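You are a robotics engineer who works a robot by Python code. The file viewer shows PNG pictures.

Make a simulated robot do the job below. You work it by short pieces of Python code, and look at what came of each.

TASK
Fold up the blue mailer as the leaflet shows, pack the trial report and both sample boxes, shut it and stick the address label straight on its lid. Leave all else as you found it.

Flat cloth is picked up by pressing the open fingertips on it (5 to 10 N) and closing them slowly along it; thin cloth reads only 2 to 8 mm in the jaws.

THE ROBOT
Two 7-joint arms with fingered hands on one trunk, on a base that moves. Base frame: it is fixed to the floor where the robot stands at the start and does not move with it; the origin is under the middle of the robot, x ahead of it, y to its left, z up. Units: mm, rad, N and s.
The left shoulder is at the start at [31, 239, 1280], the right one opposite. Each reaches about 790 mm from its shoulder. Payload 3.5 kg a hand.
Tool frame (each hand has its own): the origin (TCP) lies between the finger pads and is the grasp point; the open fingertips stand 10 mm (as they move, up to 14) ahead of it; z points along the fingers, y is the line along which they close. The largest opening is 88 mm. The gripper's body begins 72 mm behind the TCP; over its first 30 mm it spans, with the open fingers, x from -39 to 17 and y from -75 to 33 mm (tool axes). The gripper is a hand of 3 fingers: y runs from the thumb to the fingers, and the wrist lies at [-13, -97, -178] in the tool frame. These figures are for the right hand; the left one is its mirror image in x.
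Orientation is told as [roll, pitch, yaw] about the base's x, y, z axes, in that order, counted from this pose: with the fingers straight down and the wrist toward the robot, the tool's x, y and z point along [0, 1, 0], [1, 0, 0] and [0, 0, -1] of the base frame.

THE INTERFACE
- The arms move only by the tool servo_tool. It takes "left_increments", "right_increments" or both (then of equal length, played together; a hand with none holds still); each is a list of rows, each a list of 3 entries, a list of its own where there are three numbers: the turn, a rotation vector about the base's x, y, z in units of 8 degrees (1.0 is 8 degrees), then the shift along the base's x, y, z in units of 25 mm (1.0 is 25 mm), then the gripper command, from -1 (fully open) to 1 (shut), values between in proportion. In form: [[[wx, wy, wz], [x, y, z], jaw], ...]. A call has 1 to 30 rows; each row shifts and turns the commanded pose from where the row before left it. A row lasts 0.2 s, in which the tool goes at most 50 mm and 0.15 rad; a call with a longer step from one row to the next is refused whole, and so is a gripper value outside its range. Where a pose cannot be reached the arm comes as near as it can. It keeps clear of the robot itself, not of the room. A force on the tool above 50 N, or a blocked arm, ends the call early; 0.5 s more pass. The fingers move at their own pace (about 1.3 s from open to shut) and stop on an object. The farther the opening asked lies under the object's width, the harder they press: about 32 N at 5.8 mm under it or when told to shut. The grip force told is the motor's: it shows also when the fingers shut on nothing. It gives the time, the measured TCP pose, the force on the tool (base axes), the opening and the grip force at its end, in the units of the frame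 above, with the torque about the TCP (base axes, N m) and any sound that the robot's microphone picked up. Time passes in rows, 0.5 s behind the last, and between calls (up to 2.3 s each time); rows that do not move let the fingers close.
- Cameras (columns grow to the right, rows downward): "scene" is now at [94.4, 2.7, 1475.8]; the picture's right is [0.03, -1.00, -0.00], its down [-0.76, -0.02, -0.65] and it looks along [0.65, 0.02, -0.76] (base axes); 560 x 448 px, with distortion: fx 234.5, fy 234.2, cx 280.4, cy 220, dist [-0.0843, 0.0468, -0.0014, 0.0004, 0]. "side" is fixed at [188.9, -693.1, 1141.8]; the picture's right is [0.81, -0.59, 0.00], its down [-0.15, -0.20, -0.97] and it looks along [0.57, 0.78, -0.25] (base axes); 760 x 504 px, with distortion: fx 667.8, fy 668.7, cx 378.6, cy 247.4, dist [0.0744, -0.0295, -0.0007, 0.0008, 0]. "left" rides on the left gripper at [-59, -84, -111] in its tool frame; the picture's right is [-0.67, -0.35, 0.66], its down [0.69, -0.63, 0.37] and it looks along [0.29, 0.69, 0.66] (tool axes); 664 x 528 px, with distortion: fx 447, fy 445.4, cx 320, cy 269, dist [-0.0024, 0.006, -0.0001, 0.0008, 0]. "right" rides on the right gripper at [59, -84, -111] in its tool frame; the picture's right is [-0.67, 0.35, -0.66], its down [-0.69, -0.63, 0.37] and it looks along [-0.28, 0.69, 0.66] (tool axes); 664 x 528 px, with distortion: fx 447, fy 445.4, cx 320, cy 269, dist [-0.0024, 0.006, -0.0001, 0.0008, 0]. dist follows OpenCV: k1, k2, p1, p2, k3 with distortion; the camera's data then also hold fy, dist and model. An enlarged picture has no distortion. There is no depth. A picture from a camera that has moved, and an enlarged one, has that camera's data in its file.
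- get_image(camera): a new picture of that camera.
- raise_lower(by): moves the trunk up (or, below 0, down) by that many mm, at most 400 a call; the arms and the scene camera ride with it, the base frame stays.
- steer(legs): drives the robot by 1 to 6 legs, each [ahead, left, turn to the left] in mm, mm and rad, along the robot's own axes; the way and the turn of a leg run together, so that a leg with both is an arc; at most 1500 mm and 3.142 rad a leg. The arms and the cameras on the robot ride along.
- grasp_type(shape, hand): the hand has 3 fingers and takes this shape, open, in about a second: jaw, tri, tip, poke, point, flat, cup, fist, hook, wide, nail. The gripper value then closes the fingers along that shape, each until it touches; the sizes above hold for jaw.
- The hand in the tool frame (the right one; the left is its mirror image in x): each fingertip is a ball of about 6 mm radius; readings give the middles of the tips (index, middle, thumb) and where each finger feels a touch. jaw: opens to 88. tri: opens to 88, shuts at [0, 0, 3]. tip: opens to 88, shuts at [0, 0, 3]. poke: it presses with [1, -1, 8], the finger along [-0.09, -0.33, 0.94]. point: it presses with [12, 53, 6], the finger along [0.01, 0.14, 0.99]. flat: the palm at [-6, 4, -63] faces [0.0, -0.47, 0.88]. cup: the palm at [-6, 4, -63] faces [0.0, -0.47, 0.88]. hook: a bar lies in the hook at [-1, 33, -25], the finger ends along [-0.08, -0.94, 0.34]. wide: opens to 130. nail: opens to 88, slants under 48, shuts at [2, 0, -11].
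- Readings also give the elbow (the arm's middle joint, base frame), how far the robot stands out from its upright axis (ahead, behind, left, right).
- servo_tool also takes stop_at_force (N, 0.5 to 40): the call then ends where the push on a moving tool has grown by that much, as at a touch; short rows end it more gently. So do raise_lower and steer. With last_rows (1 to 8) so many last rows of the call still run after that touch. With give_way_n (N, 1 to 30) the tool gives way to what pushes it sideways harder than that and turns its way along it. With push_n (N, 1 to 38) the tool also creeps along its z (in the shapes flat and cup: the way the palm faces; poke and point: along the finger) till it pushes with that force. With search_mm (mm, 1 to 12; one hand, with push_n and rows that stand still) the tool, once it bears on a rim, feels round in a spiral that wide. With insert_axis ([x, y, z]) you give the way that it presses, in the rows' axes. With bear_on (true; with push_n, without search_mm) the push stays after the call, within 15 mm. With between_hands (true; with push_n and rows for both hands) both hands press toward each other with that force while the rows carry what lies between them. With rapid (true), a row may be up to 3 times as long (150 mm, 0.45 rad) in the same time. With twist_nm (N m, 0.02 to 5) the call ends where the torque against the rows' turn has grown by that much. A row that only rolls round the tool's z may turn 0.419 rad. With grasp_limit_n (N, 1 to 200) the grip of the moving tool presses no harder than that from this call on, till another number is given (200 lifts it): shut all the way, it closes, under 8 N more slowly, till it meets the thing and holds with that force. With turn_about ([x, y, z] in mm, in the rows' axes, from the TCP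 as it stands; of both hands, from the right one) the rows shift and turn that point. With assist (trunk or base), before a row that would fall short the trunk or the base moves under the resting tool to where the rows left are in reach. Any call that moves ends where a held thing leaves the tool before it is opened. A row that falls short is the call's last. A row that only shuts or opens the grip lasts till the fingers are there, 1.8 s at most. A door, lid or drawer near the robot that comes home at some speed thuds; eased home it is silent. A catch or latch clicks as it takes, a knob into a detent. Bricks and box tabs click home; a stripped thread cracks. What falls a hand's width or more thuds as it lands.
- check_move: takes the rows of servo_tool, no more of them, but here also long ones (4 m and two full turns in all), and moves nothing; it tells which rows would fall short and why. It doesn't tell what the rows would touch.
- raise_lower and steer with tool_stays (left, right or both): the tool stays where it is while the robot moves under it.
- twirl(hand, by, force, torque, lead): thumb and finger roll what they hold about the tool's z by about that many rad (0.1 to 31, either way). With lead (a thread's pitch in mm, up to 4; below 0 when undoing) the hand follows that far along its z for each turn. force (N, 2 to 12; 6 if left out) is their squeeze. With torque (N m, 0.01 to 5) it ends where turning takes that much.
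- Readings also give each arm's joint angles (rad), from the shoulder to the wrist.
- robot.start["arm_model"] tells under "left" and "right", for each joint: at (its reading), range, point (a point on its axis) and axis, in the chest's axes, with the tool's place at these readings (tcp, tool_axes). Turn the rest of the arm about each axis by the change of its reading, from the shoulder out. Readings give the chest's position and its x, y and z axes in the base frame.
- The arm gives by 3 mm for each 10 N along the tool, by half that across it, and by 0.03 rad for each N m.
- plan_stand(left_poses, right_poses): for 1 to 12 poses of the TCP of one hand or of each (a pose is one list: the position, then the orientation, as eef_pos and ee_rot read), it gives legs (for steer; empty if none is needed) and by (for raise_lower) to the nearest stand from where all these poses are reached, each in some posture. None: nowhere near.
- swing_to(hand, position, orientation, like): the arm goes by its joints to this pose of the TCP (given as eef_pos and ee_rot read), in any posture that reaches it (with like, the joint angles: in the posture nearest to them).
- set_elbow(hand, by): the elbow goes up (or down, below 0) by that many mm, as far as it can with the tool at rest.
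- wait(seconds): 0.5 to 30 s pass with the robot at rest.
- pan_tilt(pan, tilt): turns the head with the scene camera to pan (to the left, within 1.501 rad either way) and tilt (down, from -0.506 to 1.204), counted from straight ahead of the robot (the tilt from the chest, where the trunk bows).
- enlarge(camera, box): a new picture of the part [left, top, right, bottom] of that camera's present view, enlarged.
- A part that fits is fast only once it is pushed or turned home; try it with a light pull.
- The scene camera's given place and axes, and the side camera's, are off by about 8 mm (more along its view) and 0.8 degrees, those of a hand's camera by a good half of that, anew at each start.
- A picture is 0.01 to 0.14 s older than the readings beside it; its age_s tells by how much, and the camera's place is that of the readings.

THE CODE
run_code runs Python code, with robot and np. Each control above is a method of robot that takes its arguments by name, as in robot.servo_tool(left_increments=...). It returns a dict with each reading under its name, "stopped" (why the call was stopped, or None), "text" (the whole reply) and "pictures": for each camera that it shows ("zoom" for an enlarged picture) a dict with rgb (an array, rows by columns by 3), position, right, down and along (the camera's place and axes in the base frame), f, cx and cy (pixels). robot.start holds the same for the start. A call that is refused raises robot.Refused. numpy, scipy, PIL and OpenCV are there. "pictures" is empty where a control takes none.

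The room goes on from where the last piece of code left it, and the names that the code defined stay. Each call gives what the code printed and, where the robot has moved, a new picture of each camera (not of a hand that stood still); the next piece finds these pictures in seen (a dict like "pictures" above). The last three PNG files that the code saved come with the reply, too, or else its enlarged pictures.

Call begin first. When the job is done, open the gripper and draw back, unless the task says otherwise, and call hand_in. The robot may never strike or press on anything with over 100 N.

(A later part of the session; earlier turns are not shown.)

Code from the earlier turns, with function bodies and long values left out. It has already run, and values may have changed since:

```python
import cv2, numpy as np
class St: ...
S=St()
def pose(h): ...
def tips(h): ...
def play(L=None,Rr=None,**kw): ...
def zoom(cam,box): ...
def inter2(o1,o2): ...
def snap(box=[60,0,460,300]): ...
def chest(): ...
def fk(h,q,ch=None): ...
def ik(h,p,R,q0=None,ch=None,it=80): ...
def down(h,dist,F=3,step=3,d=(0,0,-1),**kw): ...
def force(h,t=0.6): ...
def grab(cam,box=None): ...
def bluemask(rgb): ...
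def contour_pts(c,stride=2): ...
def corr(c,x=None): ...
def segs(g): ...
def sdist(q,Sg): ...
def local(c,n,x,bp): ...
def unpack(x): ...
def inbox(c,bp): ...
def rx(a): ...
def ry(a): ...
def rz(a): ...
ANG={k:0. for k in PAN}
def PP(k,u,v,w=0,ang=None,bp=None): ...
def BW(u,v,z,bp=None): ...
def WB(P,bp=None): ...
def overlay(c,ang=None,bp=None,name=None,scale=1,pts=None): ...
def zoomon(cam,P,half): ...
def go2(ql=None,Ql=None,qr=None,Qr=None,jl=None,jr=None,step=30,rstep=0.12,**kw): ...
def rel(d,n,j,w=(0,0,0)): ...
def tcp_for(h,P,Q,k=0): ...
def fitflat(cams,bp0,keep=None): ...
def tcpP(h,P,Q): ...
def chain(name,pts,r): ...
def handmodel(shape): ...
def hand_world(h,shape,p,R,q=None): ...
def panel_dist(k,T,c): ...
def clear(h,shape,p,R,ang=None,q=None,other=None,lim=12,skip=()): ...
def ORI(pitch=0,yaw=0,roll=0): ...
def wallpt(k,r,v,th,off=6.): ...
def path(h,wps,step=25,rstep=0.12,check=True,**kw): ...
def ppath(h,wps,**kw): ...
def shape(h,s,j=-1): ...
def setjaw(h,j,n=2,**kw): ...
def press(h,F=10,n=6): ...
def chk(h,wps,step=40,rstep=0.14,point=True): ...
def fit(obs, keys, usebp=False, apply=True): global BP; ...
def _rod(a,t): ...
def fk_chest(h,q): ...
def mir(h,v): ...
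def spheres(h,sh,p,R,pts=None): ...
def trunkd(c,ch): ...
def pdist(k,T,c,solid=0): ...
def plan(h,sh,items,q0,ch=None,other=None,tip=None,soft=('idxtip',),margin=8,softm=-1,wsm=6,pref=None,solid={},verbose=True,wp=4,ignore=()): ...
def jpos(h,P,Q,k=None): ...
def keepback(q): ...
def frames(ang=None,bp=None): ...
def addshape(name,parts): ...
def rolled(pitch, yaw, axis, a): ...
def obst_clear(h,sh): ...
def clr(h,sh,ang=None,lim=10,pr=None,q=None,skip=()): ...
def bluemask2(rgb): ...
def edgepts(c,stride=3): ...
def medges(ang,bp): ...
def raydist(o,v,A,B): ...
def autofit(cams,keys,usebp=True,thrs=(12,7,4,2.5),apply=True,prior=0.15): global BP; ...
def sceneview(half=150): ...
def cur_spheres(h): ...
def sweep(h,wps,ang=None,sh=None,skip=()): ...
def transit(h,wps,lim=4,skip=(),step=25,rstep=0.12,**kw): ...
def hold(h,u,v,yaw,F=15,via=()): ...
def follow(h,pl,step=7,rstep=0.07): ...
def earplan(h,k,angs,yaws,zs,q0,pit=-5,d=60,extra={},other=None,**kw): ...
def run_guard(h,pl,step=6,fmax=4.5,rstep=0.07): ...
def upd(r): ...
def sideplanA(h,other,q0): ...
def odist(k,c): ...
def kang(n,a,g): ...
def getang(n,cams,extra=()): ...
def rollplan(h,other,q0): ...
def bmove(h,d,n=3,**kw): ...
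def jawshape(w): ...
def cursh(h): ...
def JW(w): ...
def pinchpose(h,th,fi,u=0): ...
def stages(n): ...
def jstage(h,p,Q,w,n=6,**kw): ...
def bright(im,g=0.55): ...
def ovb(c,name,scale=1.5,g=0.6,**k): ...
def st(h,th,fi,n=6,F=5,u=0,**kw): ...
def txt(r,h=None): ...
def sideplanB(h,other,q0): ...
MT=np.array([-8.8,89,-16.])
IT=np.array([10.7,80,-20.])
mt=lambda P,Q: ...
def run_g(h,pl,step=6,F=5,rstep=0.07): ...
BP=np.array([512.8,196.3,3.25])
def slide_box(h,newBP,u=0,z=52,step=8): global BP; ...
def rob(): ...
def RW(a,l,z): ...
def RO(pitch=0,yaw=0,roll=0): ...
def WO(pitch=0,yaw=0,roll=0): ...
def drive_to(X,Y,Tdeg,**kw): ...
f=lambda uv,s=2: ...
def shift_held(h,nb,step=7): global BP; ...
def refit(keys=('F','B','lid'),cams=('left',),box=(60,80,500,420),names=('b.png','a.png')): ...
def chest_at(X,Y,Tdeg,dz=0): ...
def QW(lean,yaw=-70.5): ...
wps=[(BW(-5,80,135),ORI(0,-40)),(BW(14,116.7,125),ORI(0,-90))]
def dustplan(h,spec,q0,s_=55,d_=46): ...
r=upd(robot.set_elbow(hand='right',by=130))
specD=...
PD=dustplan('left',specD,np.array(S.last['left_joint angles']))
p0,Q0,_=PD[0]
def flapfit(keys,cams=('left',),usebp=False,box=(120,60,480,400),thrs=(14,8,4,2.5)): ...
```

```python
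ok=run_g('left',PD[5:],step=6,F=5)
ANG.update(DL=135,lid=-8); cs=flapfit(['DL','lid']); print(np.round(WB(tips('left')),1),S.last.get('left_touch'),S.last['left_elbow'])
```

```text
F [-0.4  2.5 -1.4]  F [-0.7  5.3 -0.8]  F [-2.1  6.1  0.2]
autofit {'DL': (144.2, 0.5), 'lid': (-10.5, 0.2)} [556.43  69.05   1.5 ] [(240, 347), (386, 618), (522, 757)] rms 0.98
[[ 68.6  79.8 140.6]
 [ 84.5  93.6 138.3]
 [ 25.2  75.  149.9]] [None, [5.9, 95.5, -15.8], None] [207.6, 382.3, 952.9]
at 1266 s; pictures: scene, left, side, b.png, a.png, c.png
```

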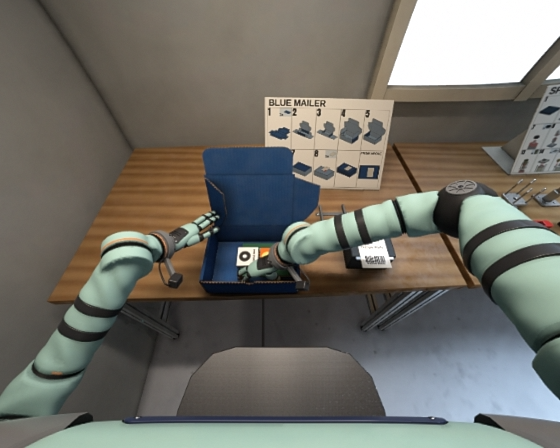

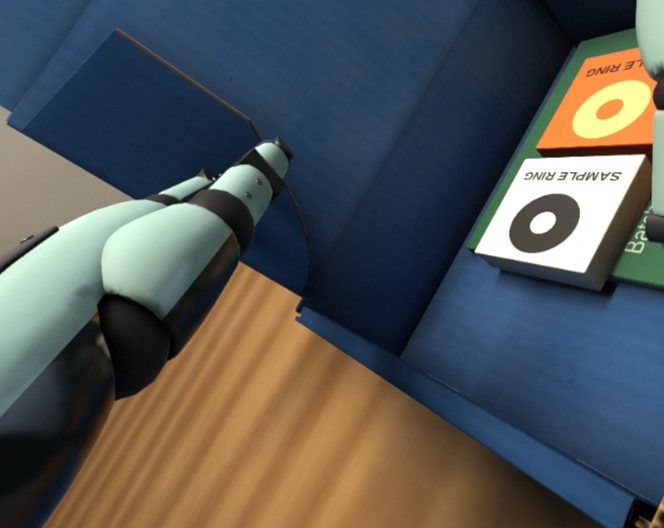

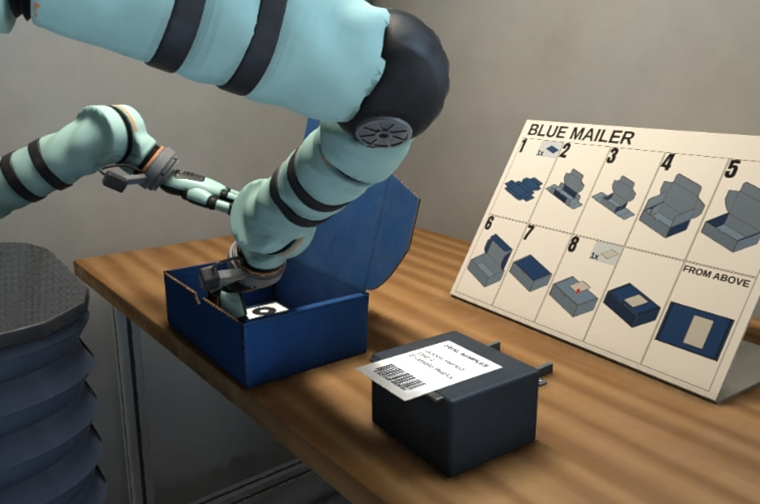

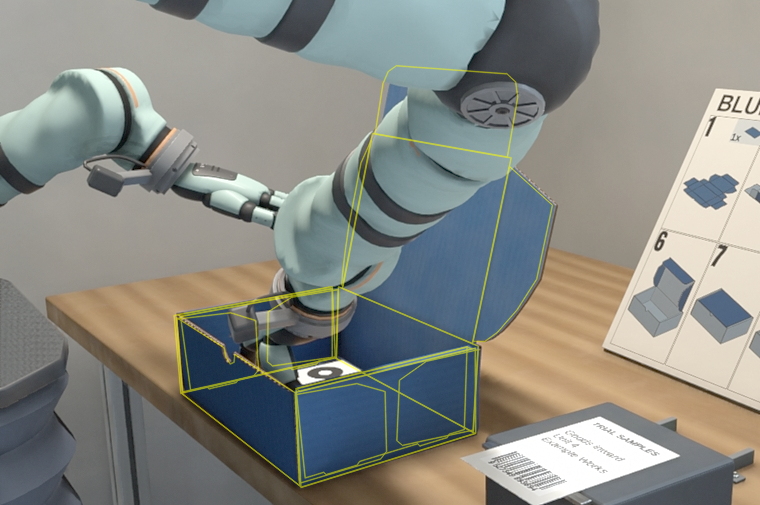

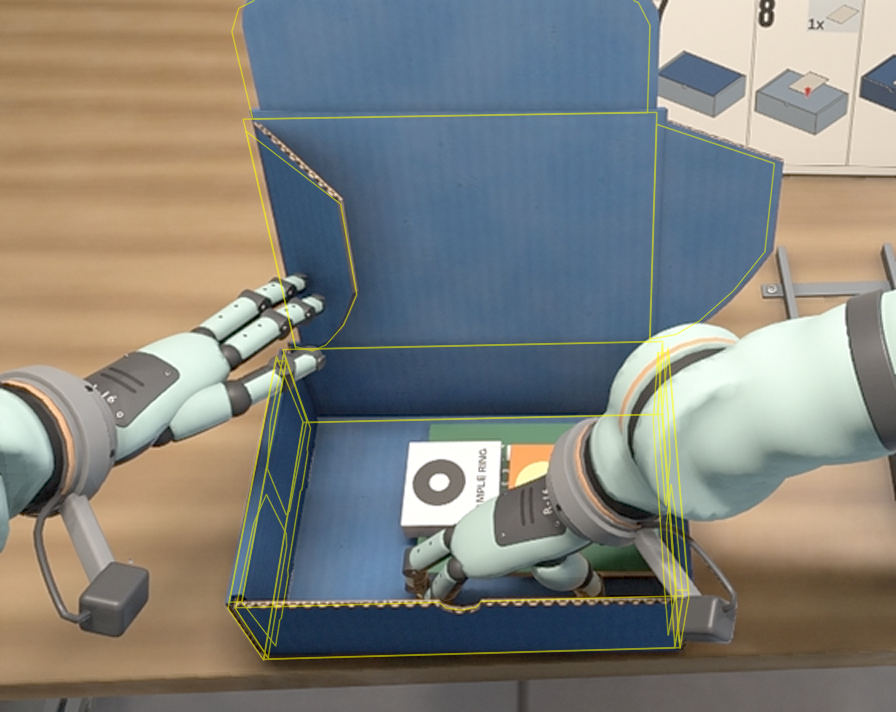

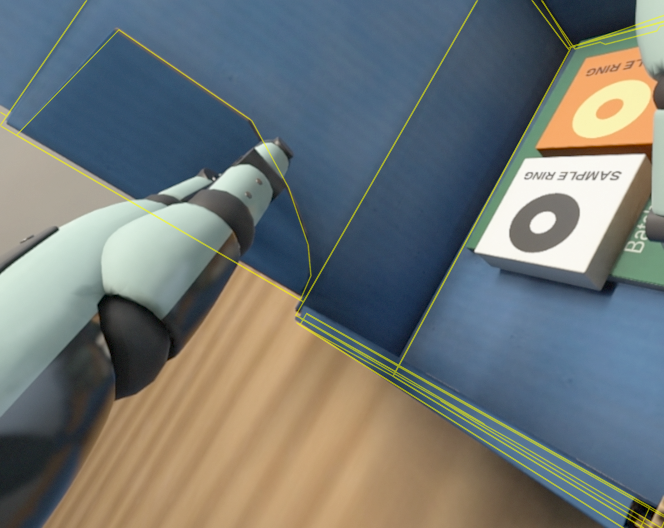

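```python
path('left',[PD[6][:2],PD[5][:2]],step=10)
p,R=pose('left'); path('left',[(p+rz(BP[2])@np.array([-25,40,10]),R)],step=15)
ANG.update(DL=103,lid=2); cs=flapfit(['DL','lid','B','T','DR'],usebp=True)
```

```text
autofit {'DL': (102.3, 0.8), 'lid': (0.3, 0.5), 'B': (82.8, 0.3), 'T': (1.7, 0.7), 'DR': (6.4, 0.5)} [556.64  67.49   0.6 ] [(257, 355), (525, 659), (511, 625)] rms 0.79
at 1272 s; pictures: scene, left, side, b.png, a.png, c.png
```

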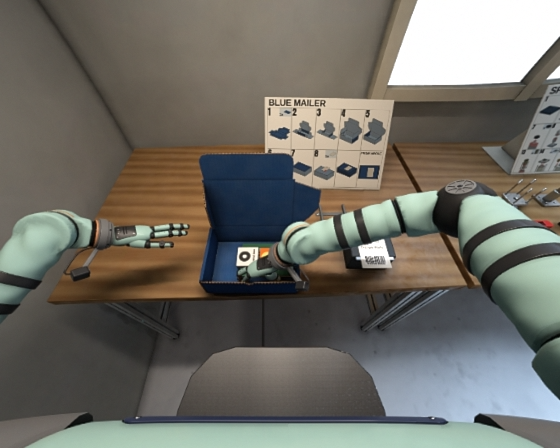

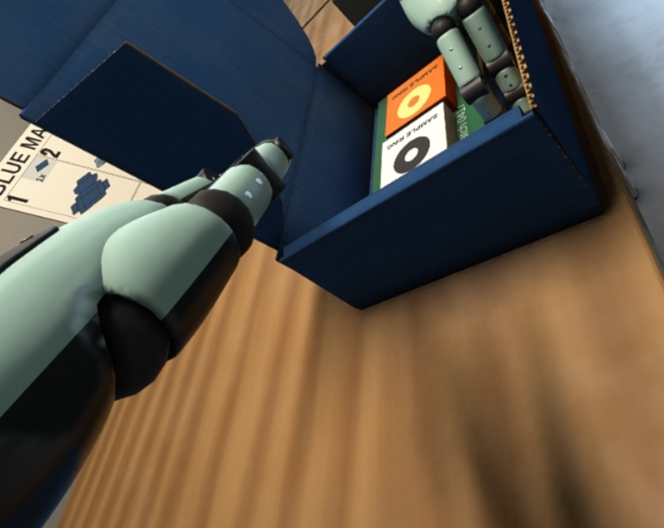

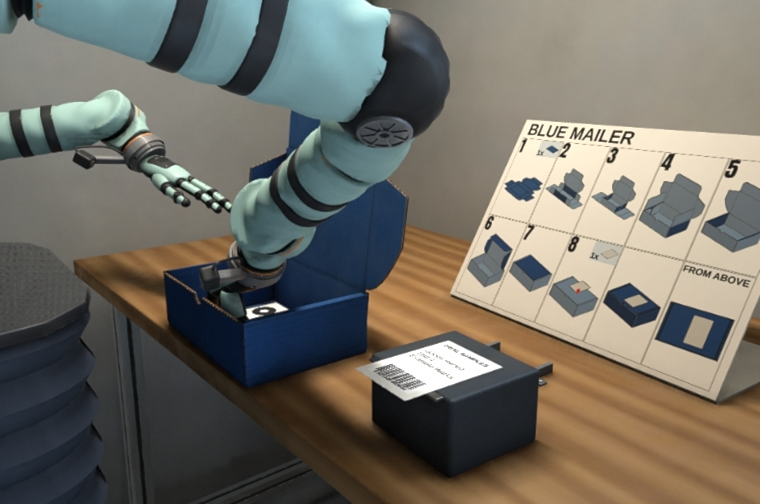

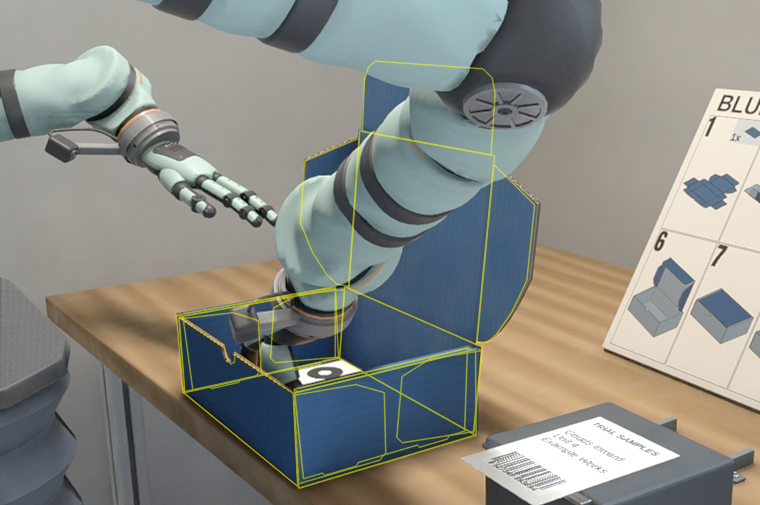

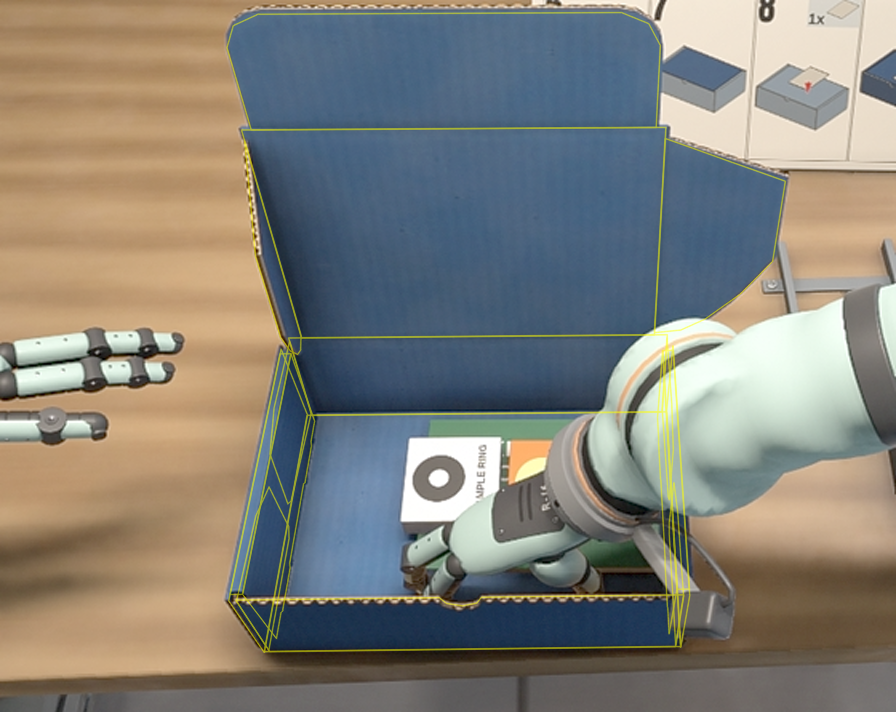

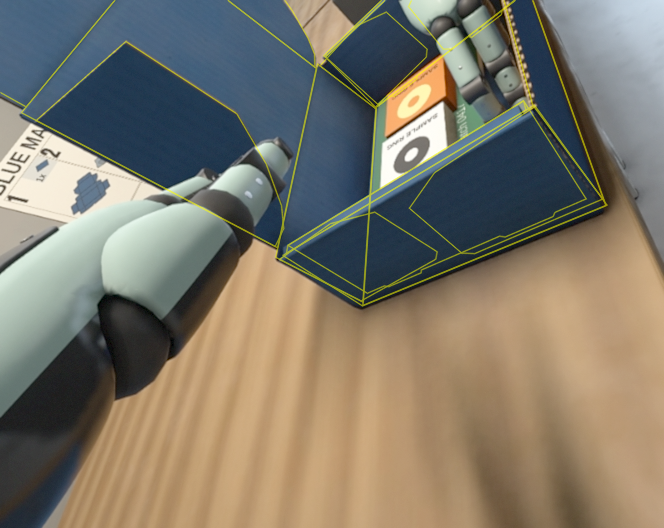

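```python
bmove('right',[0,0,14],3)
Q=ORI(0,90)
path('right',[(BW(-54,-25,125),Q)],step=20)
transit('right',[(BW(-50,-200,170),ORI(-5,70)),(BW(10,-310,165),ORI(-10,80))]); print(S.last['right_elbow'])
p,R=pose('left'); path('left',[(BW(-40,230,150),ORI(0,-80))]); shape('left','jaw')
hold('left',-55,25,-90,F=15,via=[(BW(-55,80,135),ORI(0,-90))]); print(S.last['left_elbow'])
shape('right','flat')
def dustplan2(h,spec,q0,s_=55):
    n='DL' if h=='left' else 'DR'; s=1 if h=='left' else -1; items=[]; prefs=[]
    for t,l,d,o,p,y,f in spec:
        Q=ORI(p,y*s); P=PP(n,155+s_,s*(109+d),-o,{n:t,'lid':l})+Q@mir(h,IT-MT)*f
        items.append((P,{n:t,'lid':l})); prefs.append(Q)
    q0,e,_=ik(h,items[0][0]-prefs[0]@mir(h,IT),prefs[0],q0)
    pl=plan(h,'flat',items,q0,solid={n:1},other=cur_spheres('right' if h=='left' else 'left'),tip=IT,pref=prefs,soft=('idxtip','midtip'),softm=-1,wp=12,wsm=2,margin=4)[0]
    print([np.round(WB(i[0])).tolist() for i in items]); return pl
specD=[(0,0,84,14,-10,-88,0),(0,0,47,14,-10,-88,0),(15,10,47,7,-10,-88,0),(35,18,46,7,-12,-85,0),(60,12,46,7,-12,-76,0),(90,2,48,7,-12,-64,0),(115,-6,46,7,-12,-50,0.6),(140,-12,42,7,-12,-34,1)]
PD=dustplan2('right',specD,np.array(S.last['right_joint angles']))
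print(sweep('right',[PD[0][:2]])); print(chk('right',[w[:2] for w in PD],point=False))
```

```text
min clearance [('F', (47, 'idxtip', 0, 0.06)), ('KR', (47, 'thumbtip', 0, 0.12))]
[340.2, -511.8, 1239.9]
min clearance [('F', (7, 'thenar', 2, 1.0)), ('floor', (7, 'idxtip', 2, 1.0))]
STOPPED stopped in row 7 (left hand): the force on the tool changed by as much as was asked; the commanded pose now lies on the row's line, as far along as the tool got
press [502.4, 90.8, 811.5] [-1.5, 3.6, 15.1] [None, [7.7, 52.9, 9.4], [-0.2, -51.5, 7.4]]
[302.3, 384.5, 980.5]
0 [ -0. -10.  88.] err 0.0 [ 1.1  0.9 -1.2  1.1  2.6 -1.2 -1.1] {}
1 [  1. -10.  89.] err 0.0 [ 1.1  0.8 -1.2  1.1  2.6 -1.2 -1.1] {'idx/DR': 4}
2 [  2. -10.  90.] err 0.1 [ 1.1  0.9 -1.3  1.3  2.6 -1.1 -1.1] {'idx/DR': 2, 'idxtip/DR': 0}
3 [  0. -12.  85.] err 0.0 [ 1.   1.  -1.3  1.5  2.5 -0.9 -1.1] {'idxtip/DR': 0}
4 [  0. -12.  77.] err 0.0 [ 1.   1.1 -1.3  1.7  2.2 -0.6 -0.8] {'idxtip/DR': -1}
5 [  1. -13.  65.] err 0.0 [ 1.   1.1 -1.4  1.9  1.6 -0.4 -0.2] {'idxtip/DR': 0, 'midtip/DR': -1}
6 [ 4. -9. 52.] err 0.2 [ 1.   1.  -1.3  2.1  1.  -0.7  0.7] {'midtip/DR': -3}
7 [  0. -12.  35.] err 0.0 [ 0.9  0.8 -1.3  2.2  0.6 -1.2  1.4] {'midtip/DR': -1}
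[[110.0, -193.0, 129.0], [110.0, -156.0, 129.0], [81.0, -156.0, 131.0], [59.0, -151.0, 126.0], [48.0, -138.0, 128.0], [46.0, -116.0, 135.0], [46.0, -93.0, 141.0], [58.0, -71.0, 141.0]]
{'DR': (18, 'midtip', 0, 0.67), 'B': (68, 'midtip', 0, 1.0), 'dispenser': (65, 'thumbtip', 0, 1.0), 'lid': (75, 'midtip', 0, 0.92), 'T': (83, 'midtip', 0, 0.75), 'eBR': (80, 'midtip', 0, 1.0), 'SR': (74, 'midtip', 0, 1.0), 'KR': (74, 'midtip', 0, 1.0), 'IR': (79, 'midtip', 0, 1.0)}
every row is in reach
at 1294 s; pictures: scene, right, left, side
```

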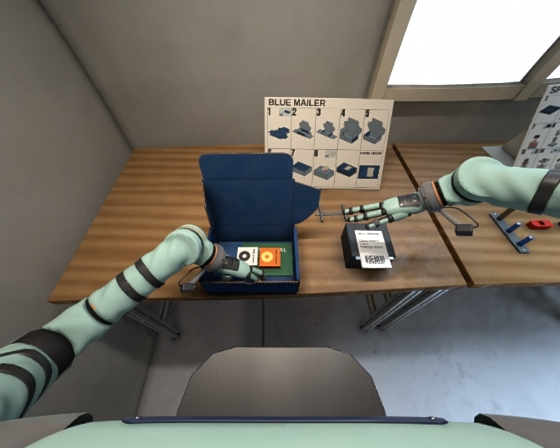

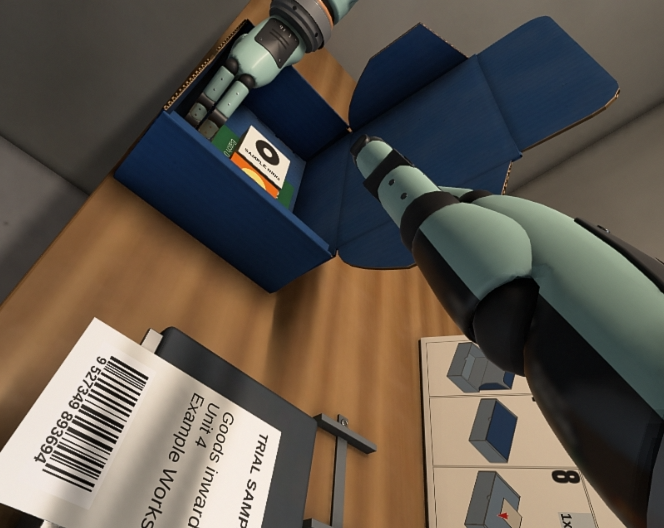

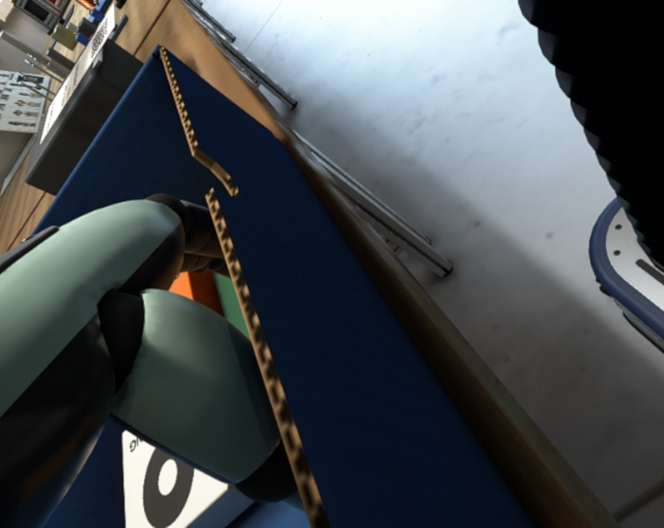

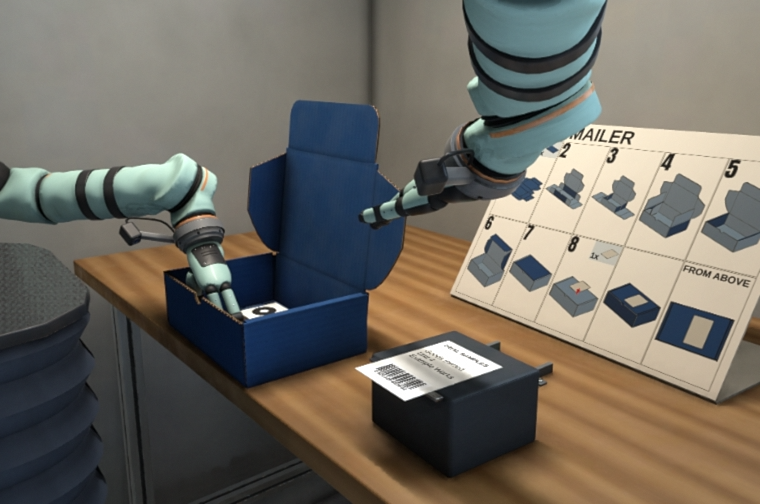

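```python
sw=sweep('right',[w[:2] for w in PD]); print(sw.get('dispenser'),sw.get('other'))
assert sw['dispenser'][0]>25
p0,Q0,_=PD[0]
path('right',[(p0+[0,-12,0],Q0),(p0,Q0)],step=20)
ok=run_g('right',PD[1:5],step=6,F=5)
ANG.update(DR=60,lid=14); cs=flapfit(['DR','lid','B','DL'],cams=('right',)); print(np.round(WB(tips('right')),1),S.last.get('right_touch'),S.last['right_elbow'])
```

```text
(65, 'thumbtip', 0, 1.0) None
  F [ 0.2 -1.   0.4]  F [ 1.1 -0.3 -0.8]  F [ 3.2 -1.1  2. ]  F [ 2.  -3.4 -0.5]
autofit {'DR': (59.1, 0.4), 'lid': (17.5, 0.3), 'B': (84.8, 0.2), 'DL': (106.0, 0.9)} [556.64  67.49   0.6 ] [(316, 429), (483, 714), (458, 756)] rms 0.99
[[  46.5 -140.2  125.2]
 [  68.6 -132.4  127.6]
 [  16.  -168.1  141. ]] [[15.0, 84.6, -17.3], None, None] [386.6, -465.1, 1137.9]
at 1307 s; pictures: scene, right, side, b.png, a.png, c.png
```

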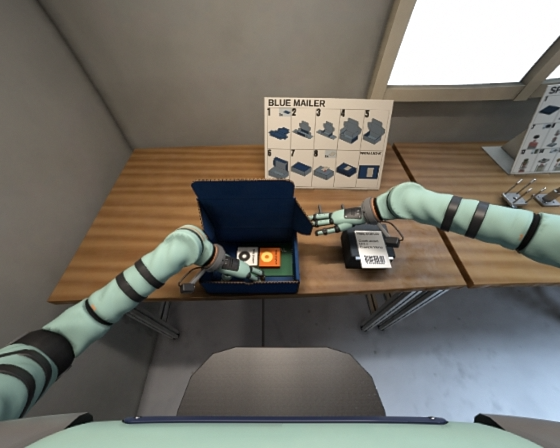

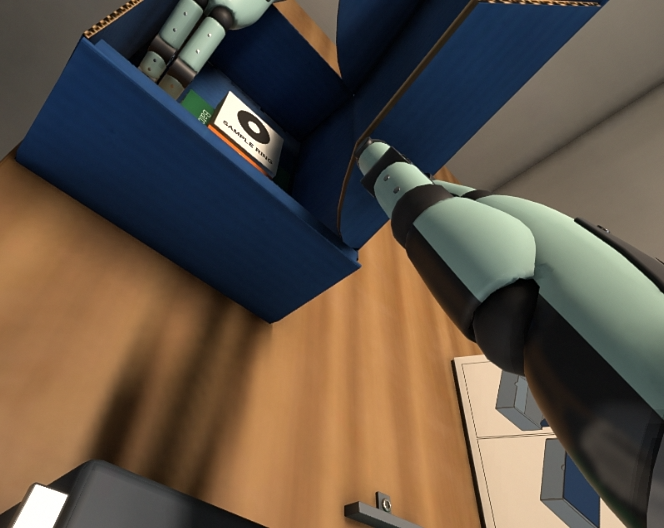

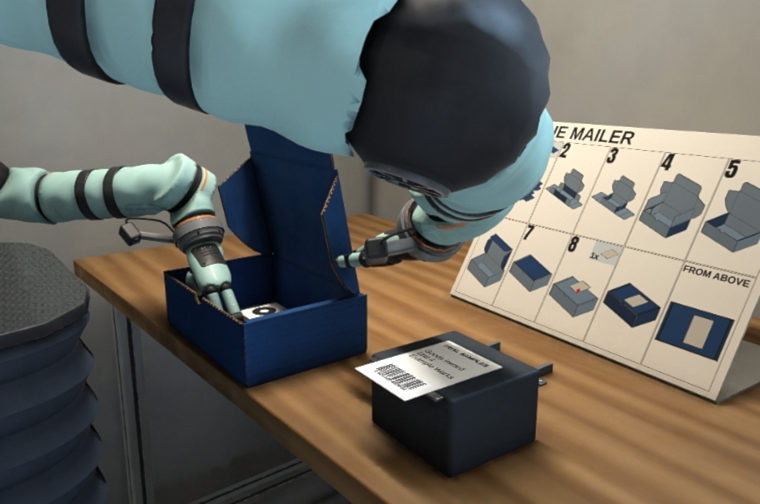

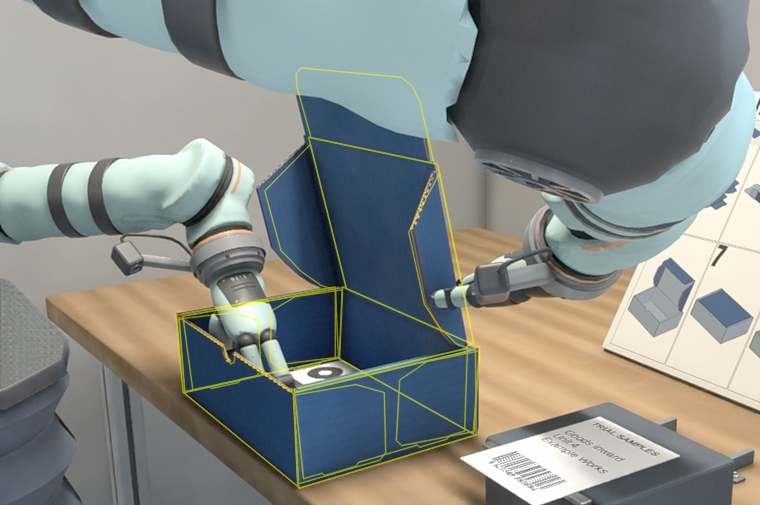

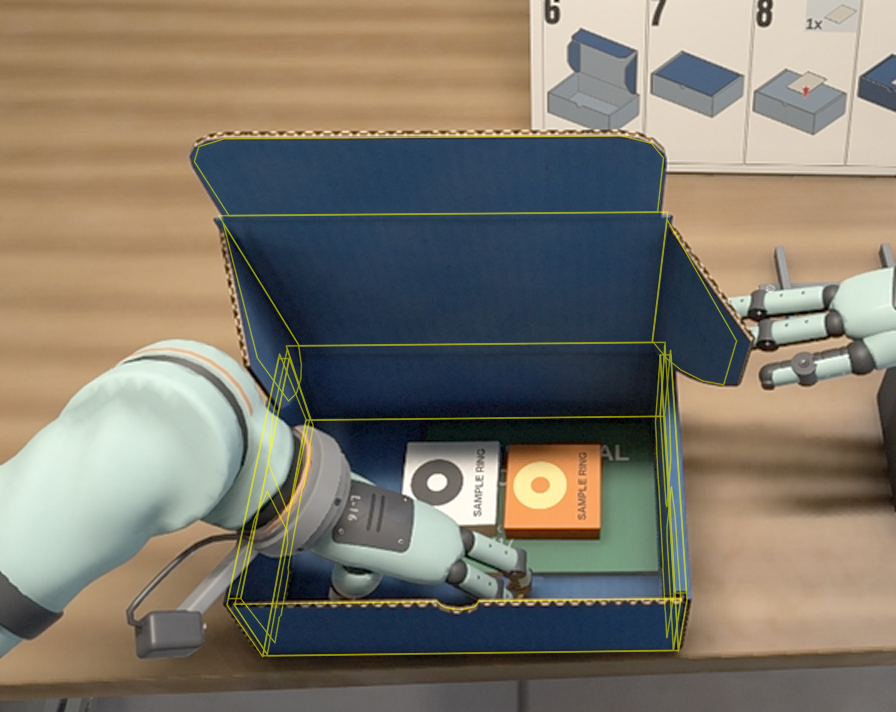

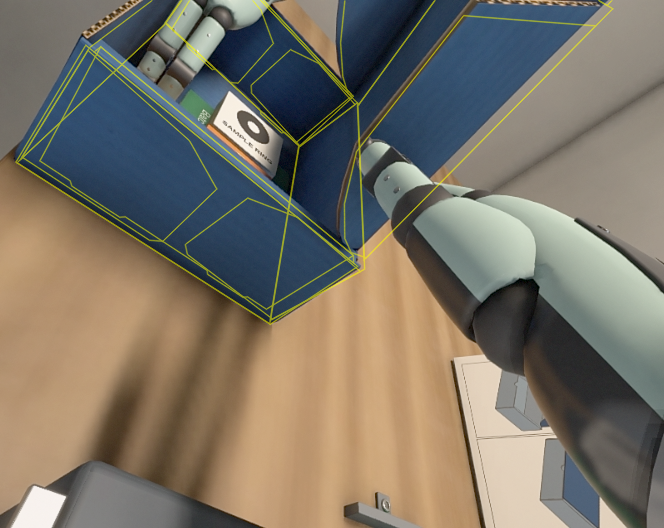

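```python
ok=run_g('right',PD[5:],step=6,F=6)
ANG.update(DR=138,lid=-10,DL=95); cs=flapfit(['DR','lid','B','DL'],cams=('right',),usebp=True); print(np.round(WB(tips('right')),1),S.last.get('right_touch'),S.last['right_elbow'])
```

```text
F [ 1.3 -6.3 -0.5]  F [-0.1 -2.4 -0.8]  F [-1.1 -2.8  1. ]
autofit {'DR': (141.0, 0.5), 'lid': (-2.6, 1.0), 'B': (81.7, 0.6), 'DL': (102.4, 0.4)} [559.72  70.16   3.03] [(81, 141), (488, 704), (590, 852)] rms 0.82
[[ 52.5 -75.  142.7]
 [ 70.4 -88.5 138.2]
 [ 10.1 -74.1 154.7]] [None, [-7.1, 95.0, -14.1], None] [385.5, -418.9, 1061.3]
at 1316 s; pictures: scene, right, side, b.png, a.png, c.png
```

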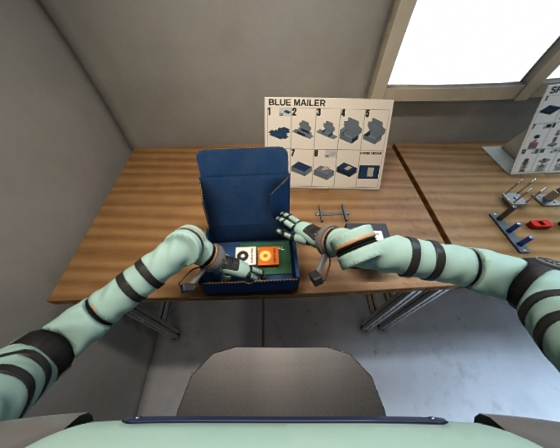

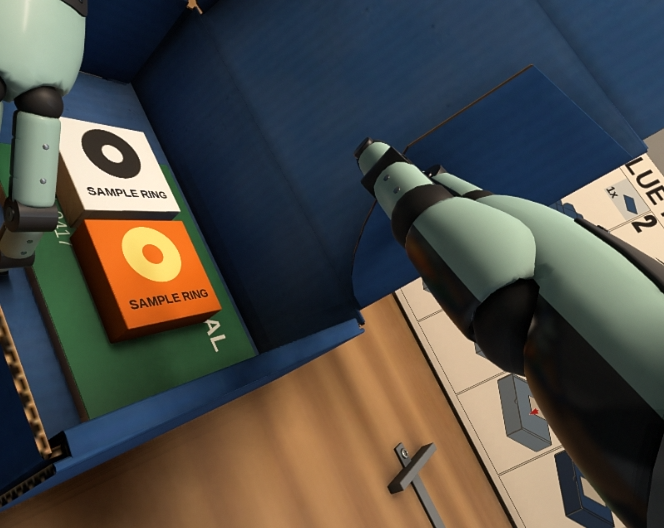

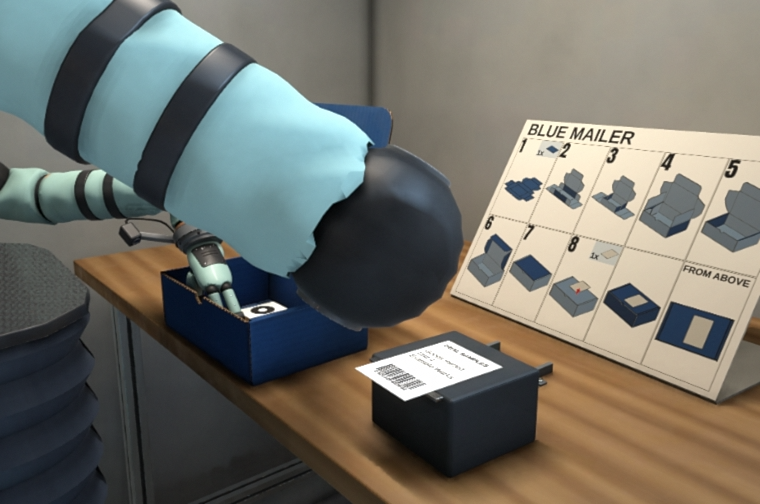

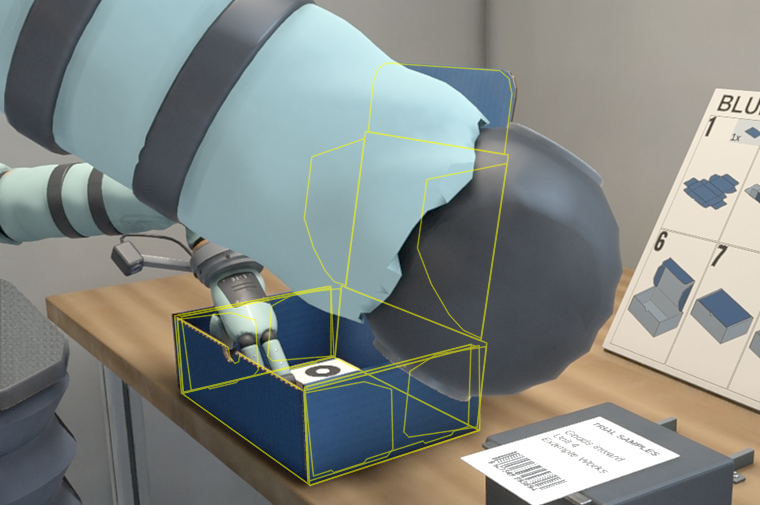

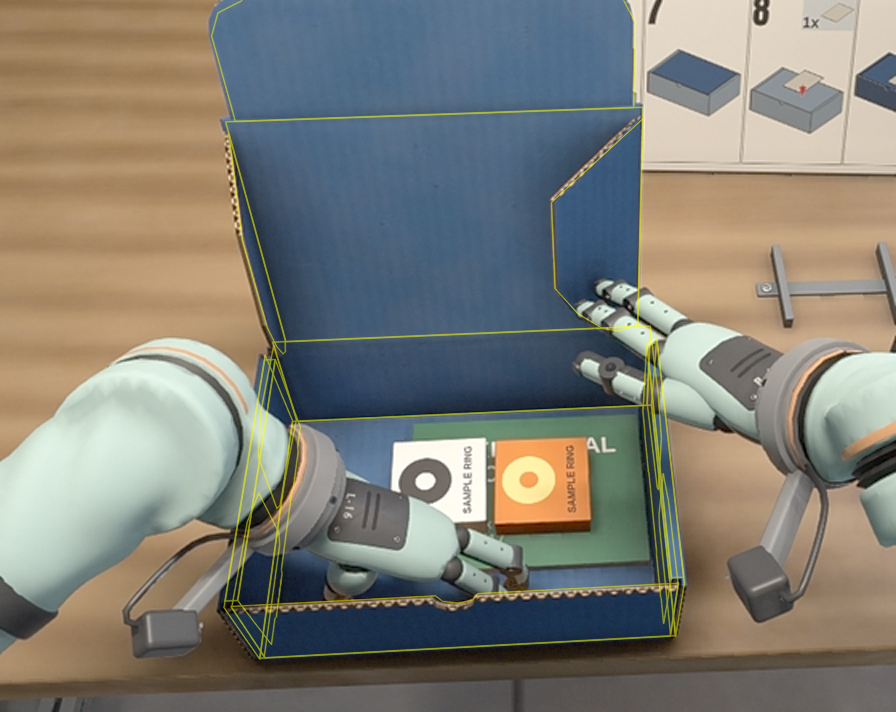

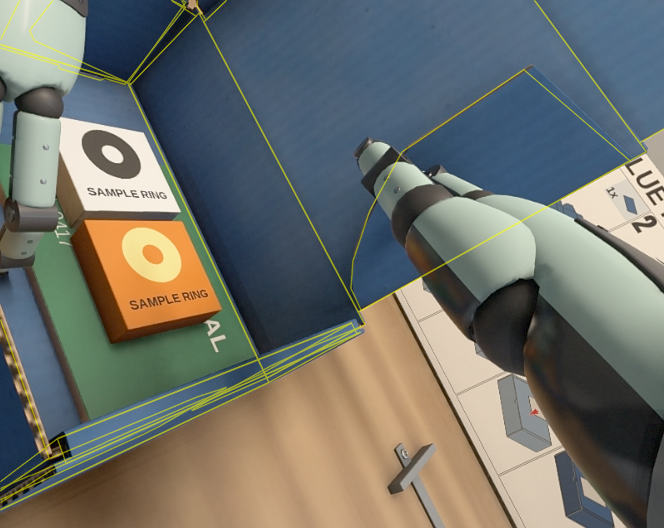

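```python
p,R=pose('right')
path('right',[(p+rz(BP[2])@np.array([-22,-25,0]),R),(p+rz(BP[2])@np.array([-40,-75,25]),ORI(-12,55))],step=10)
r=upd(robot.set_elbow(hand='right',by=100)); print(r['right_elbow'])
ANG.update(DR=101,lid=1,DL=100); cs=flapfit(['DR','lid','B','DL','T','F'],cams=('right',),usebp=True)
```

```text
[404.3, -459.4, 1266.2]
autofit {'DR': (105.4, 0.4), 'lid': (-0.6, 0.5), 'B': (84.4, 0.3), 'DL': (102.9, 0.4), 'T': (-2.4, 0.8), 'F': (87.7, 0.2)} [559.71  70.45   2.99] [(327, 423), (718, 918), (650, 741)] rms 0.85
at 1323 s; pictures: scene, right, side, b.png, a.png, c.png
```

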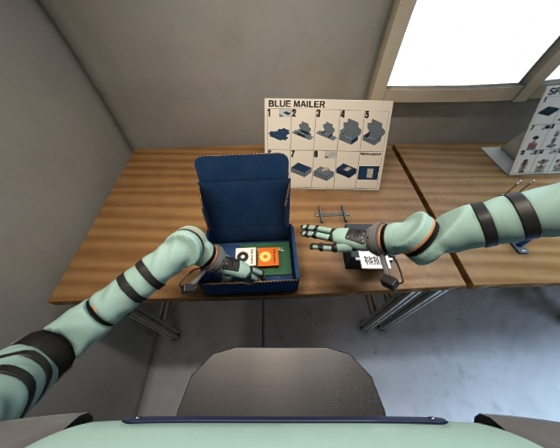

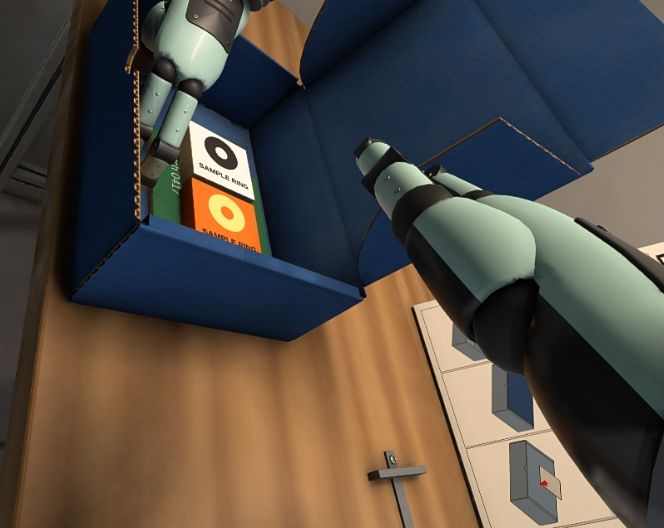

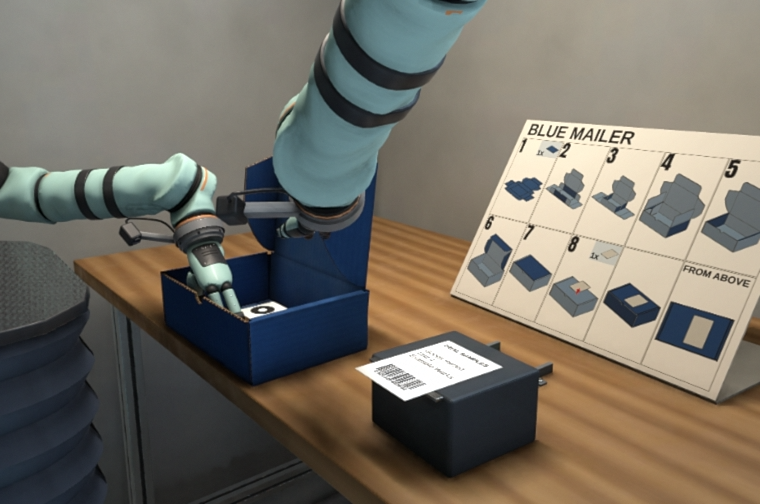

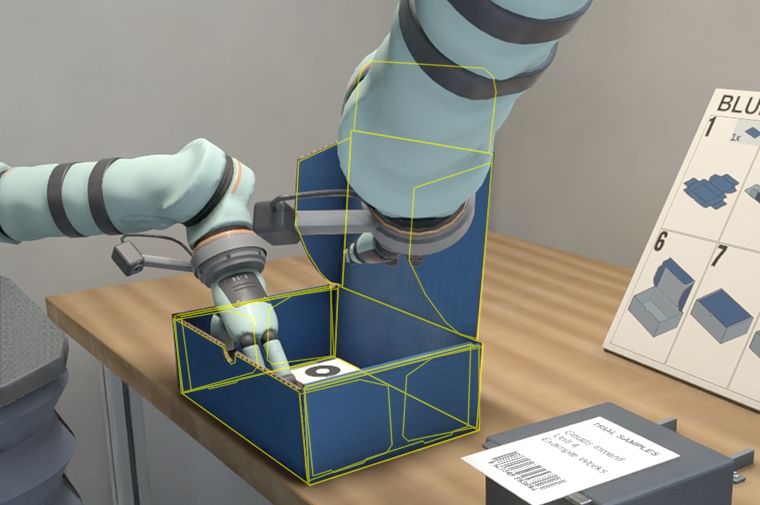

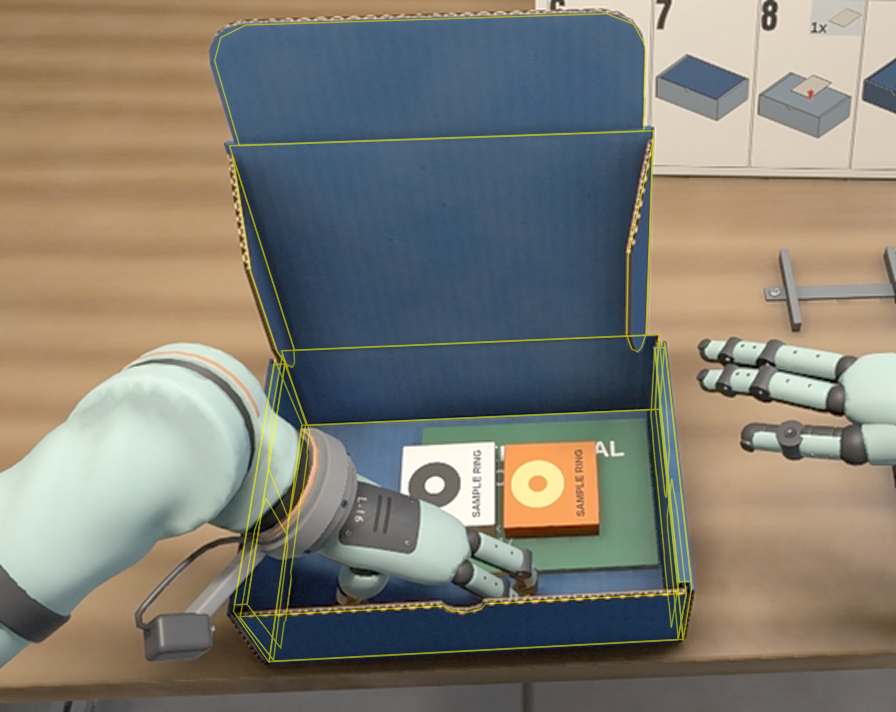

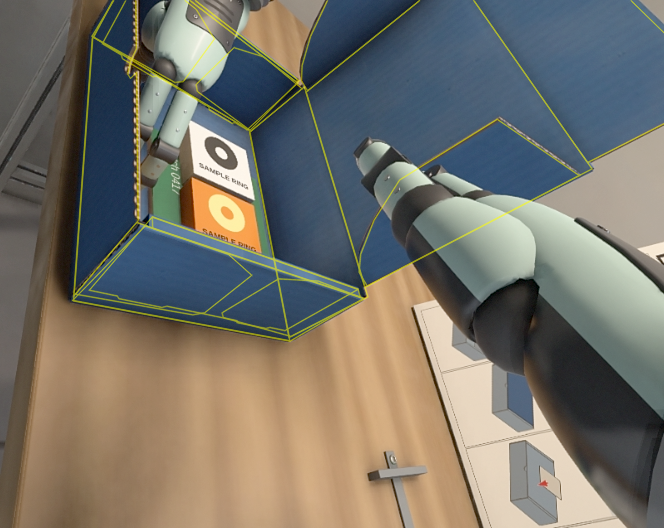

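```python
bmove('left',[0,0,14],3)
path('left',[(BW(-54,25,130),ORI(0,-90))],step=20)
transit('left',[(BW(-90,60,150),ORI(-20,-50)),(BW(-120,50,140),ORI(-40,-25))]); shape('left','flat')
ANG['T']=0
MTl=mir('left',MT); Qh=ORI(-44,-22)
Ph=PP('lid',155+128,-42,7.0); print(np.round(WB(Ph),1))
wps=[(Ph+rz(BP[2])@np.array([-60,22,-10])-Qh@MTl,Qh),(Ph+rz(BP[2])@np.array([-8,3,0])-Qh@MTl,Qh)]
print(sweep('left',wps)); print(sweep('left',wps,ang={'T':105,'lid':4})); print(chk('left',wps,point=False))
```

```text
min clearance [('IL', (48, 'thumbtip', 1, 0.25)), ('F', (49, 'thumbtip', 0, 0.42))]
CHECK left hand would fall short: row 1, 2, 3, 4, 5 (row 1: joint 4 at its end (1 is at the shoulder); short by 6.0 mm and 0.105 rad; the last pose is in reach with the trunk moved by 50.0 mm; with assist the robot looks for a place from which the rows are in reach)
left fingertips at the last pose, as now bent (base frame): [[472.0, 95.0, 970.0], [479.0, 107.0, 970.0], [403.0, 128.0, 907.0]]
Traceback (most recent call last):
  File "code178", line 3, in <module>
    transit('left',[(BW(-90,60,150),ORI(-20,-50)),(BW(-120,50,140),ORI(-40,-25))]); shape('left','flat')
    ~~~~~~~^^^^^^^^^^^^^^^^^^^^^^^^^^^^^^^^^^^^^^^^^^^^^^^^^^^^^^^^^^^^^^^^^^^^^^^
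  File "code59", line 23, in transit
    for wp in wps: r=path(h,[wp],step=step,rstep=rstep,**kw)
                     ~~~~^^^^^^^^^^^^^^^^^^^^^^^^^^^^^^^^^^^
  File "code27", line 7, in path
    if 'every row is in reach' not in t: print('CHECK',t); raise RuntimeError('unreachable')
                                                           ^^^^^^^^^^^^^^^^^^^^^^^^^^^^^^^^^
RuntimeError: unreachable
at 1329 s; pictures: scene, left, side
```

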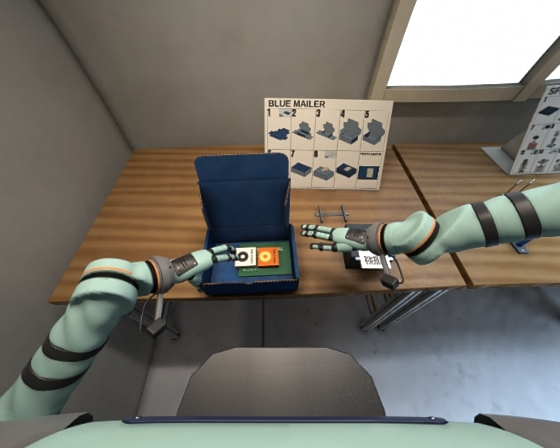

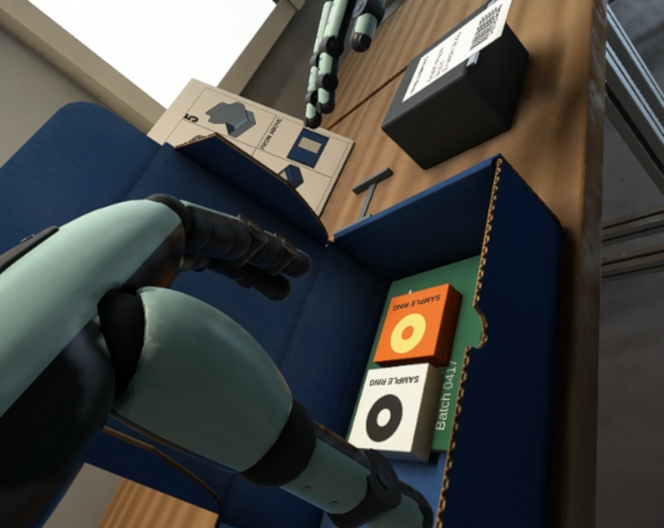

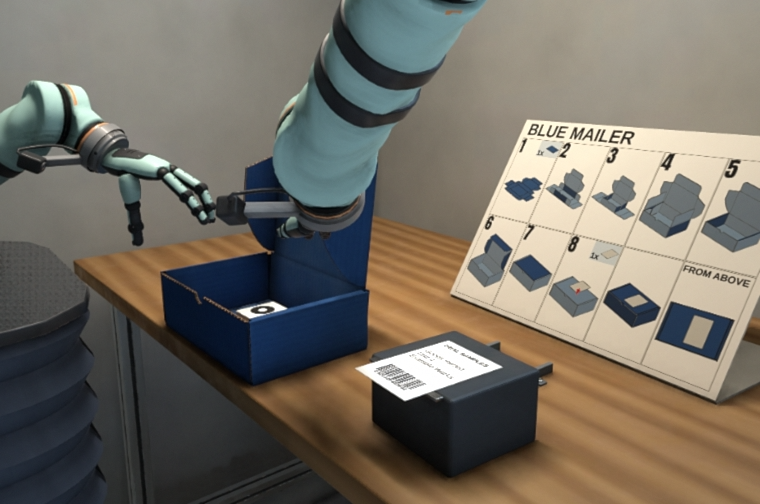

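```python
drive_to(100,5,0,tool_stays='both'); print(S.last['left_elbow'],S.last['right_elbow'])
transit('left',[(BW(-90,50,165),ORI(-30,-35))]); shape('left','flat')
ANG['T']=0
MTl=mir('left',MT); Qh=ORI(-44,-22)
Ph=PP('lid',155+128,-42,7.0); print(np.round(WB(Ph),1))
wps=[(Ph+rz(BP[2])@np.array([-60,22,-10])-Qh@MTl,Qh),(Ph+rz(BP[2])@np.array([-8,3,0])-Qh@MTl,Qh)]
print(sweep('left',wps)); print(sweep('left',wps,ang={'T':105,'lid':4})); print(chk('left',wps,point=False))
```

```text
robot [96.8  1.3 -0. ] None
[166.9, 395.6, 956.6] [365.3, -441.8, 1271.3]
min clearance [('IL', (54, 'thumbtip', 0, 0.17)), ('SL', (57, 'thumbtip', 0, 0.17))]
[ 94.3 -42.  204.1]
{'DL': (88, 'palm', 1, 1.0), 'DR': (24, 'thumbtip', 1, 1.0), 'lid': (7, 'midtip', 1, 1.0), 'T': (25, 'midtip', 1, 1.0), 'eFL': (65, 'forearm', 1, 0.8), 'SL': (68, 'forearm', 1, 1.0), 'IL': (66, 'forearm', 1, 1.0), 'F': (66, 'flange', 1, 0.8), 'KL': (77, 'flange', 1, 0.2), 'other': (70, 'thumbtip', 1, 1.0), 'KR': (93, 'cam', 1, 1.0), 'IR': (93, 'cam', 1, 1.0), 'eFR': (97, 'cam', 1, 1.0), 'SR': (98, 'cam', 1, 1.0)}
{'T': (7, 'idx', 1, 1.0), 'DL': (84, 'palm', 1, 1.0), 'lid': (-3, 'midtip', 1, 1.0), 'DR': (23, 'thumbtip', 1, 1.0), 'eFL': (65, 'forearm', 1, 0.8), 'SL': (68, 'forearm', 1, 1.0), 'IL': (66, 'forearm', 1, 1.0), 'F': (66, 'flange', 1, 0.8), 'KL': (77, 'flange', 1, 0.2), 'other': (70, 'thumbtip', 1, 1.0), 'KR': (93, 'cam', 1, 1.0), 'IR': (93, 'cam', 1, 1.0), 'eFR': (97, 'cam', 1, 1.0), 'SR': (98, 'cam', 1, 1.0)}
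every row is in reach
at 1333 s; pictures: scene, left, side
```

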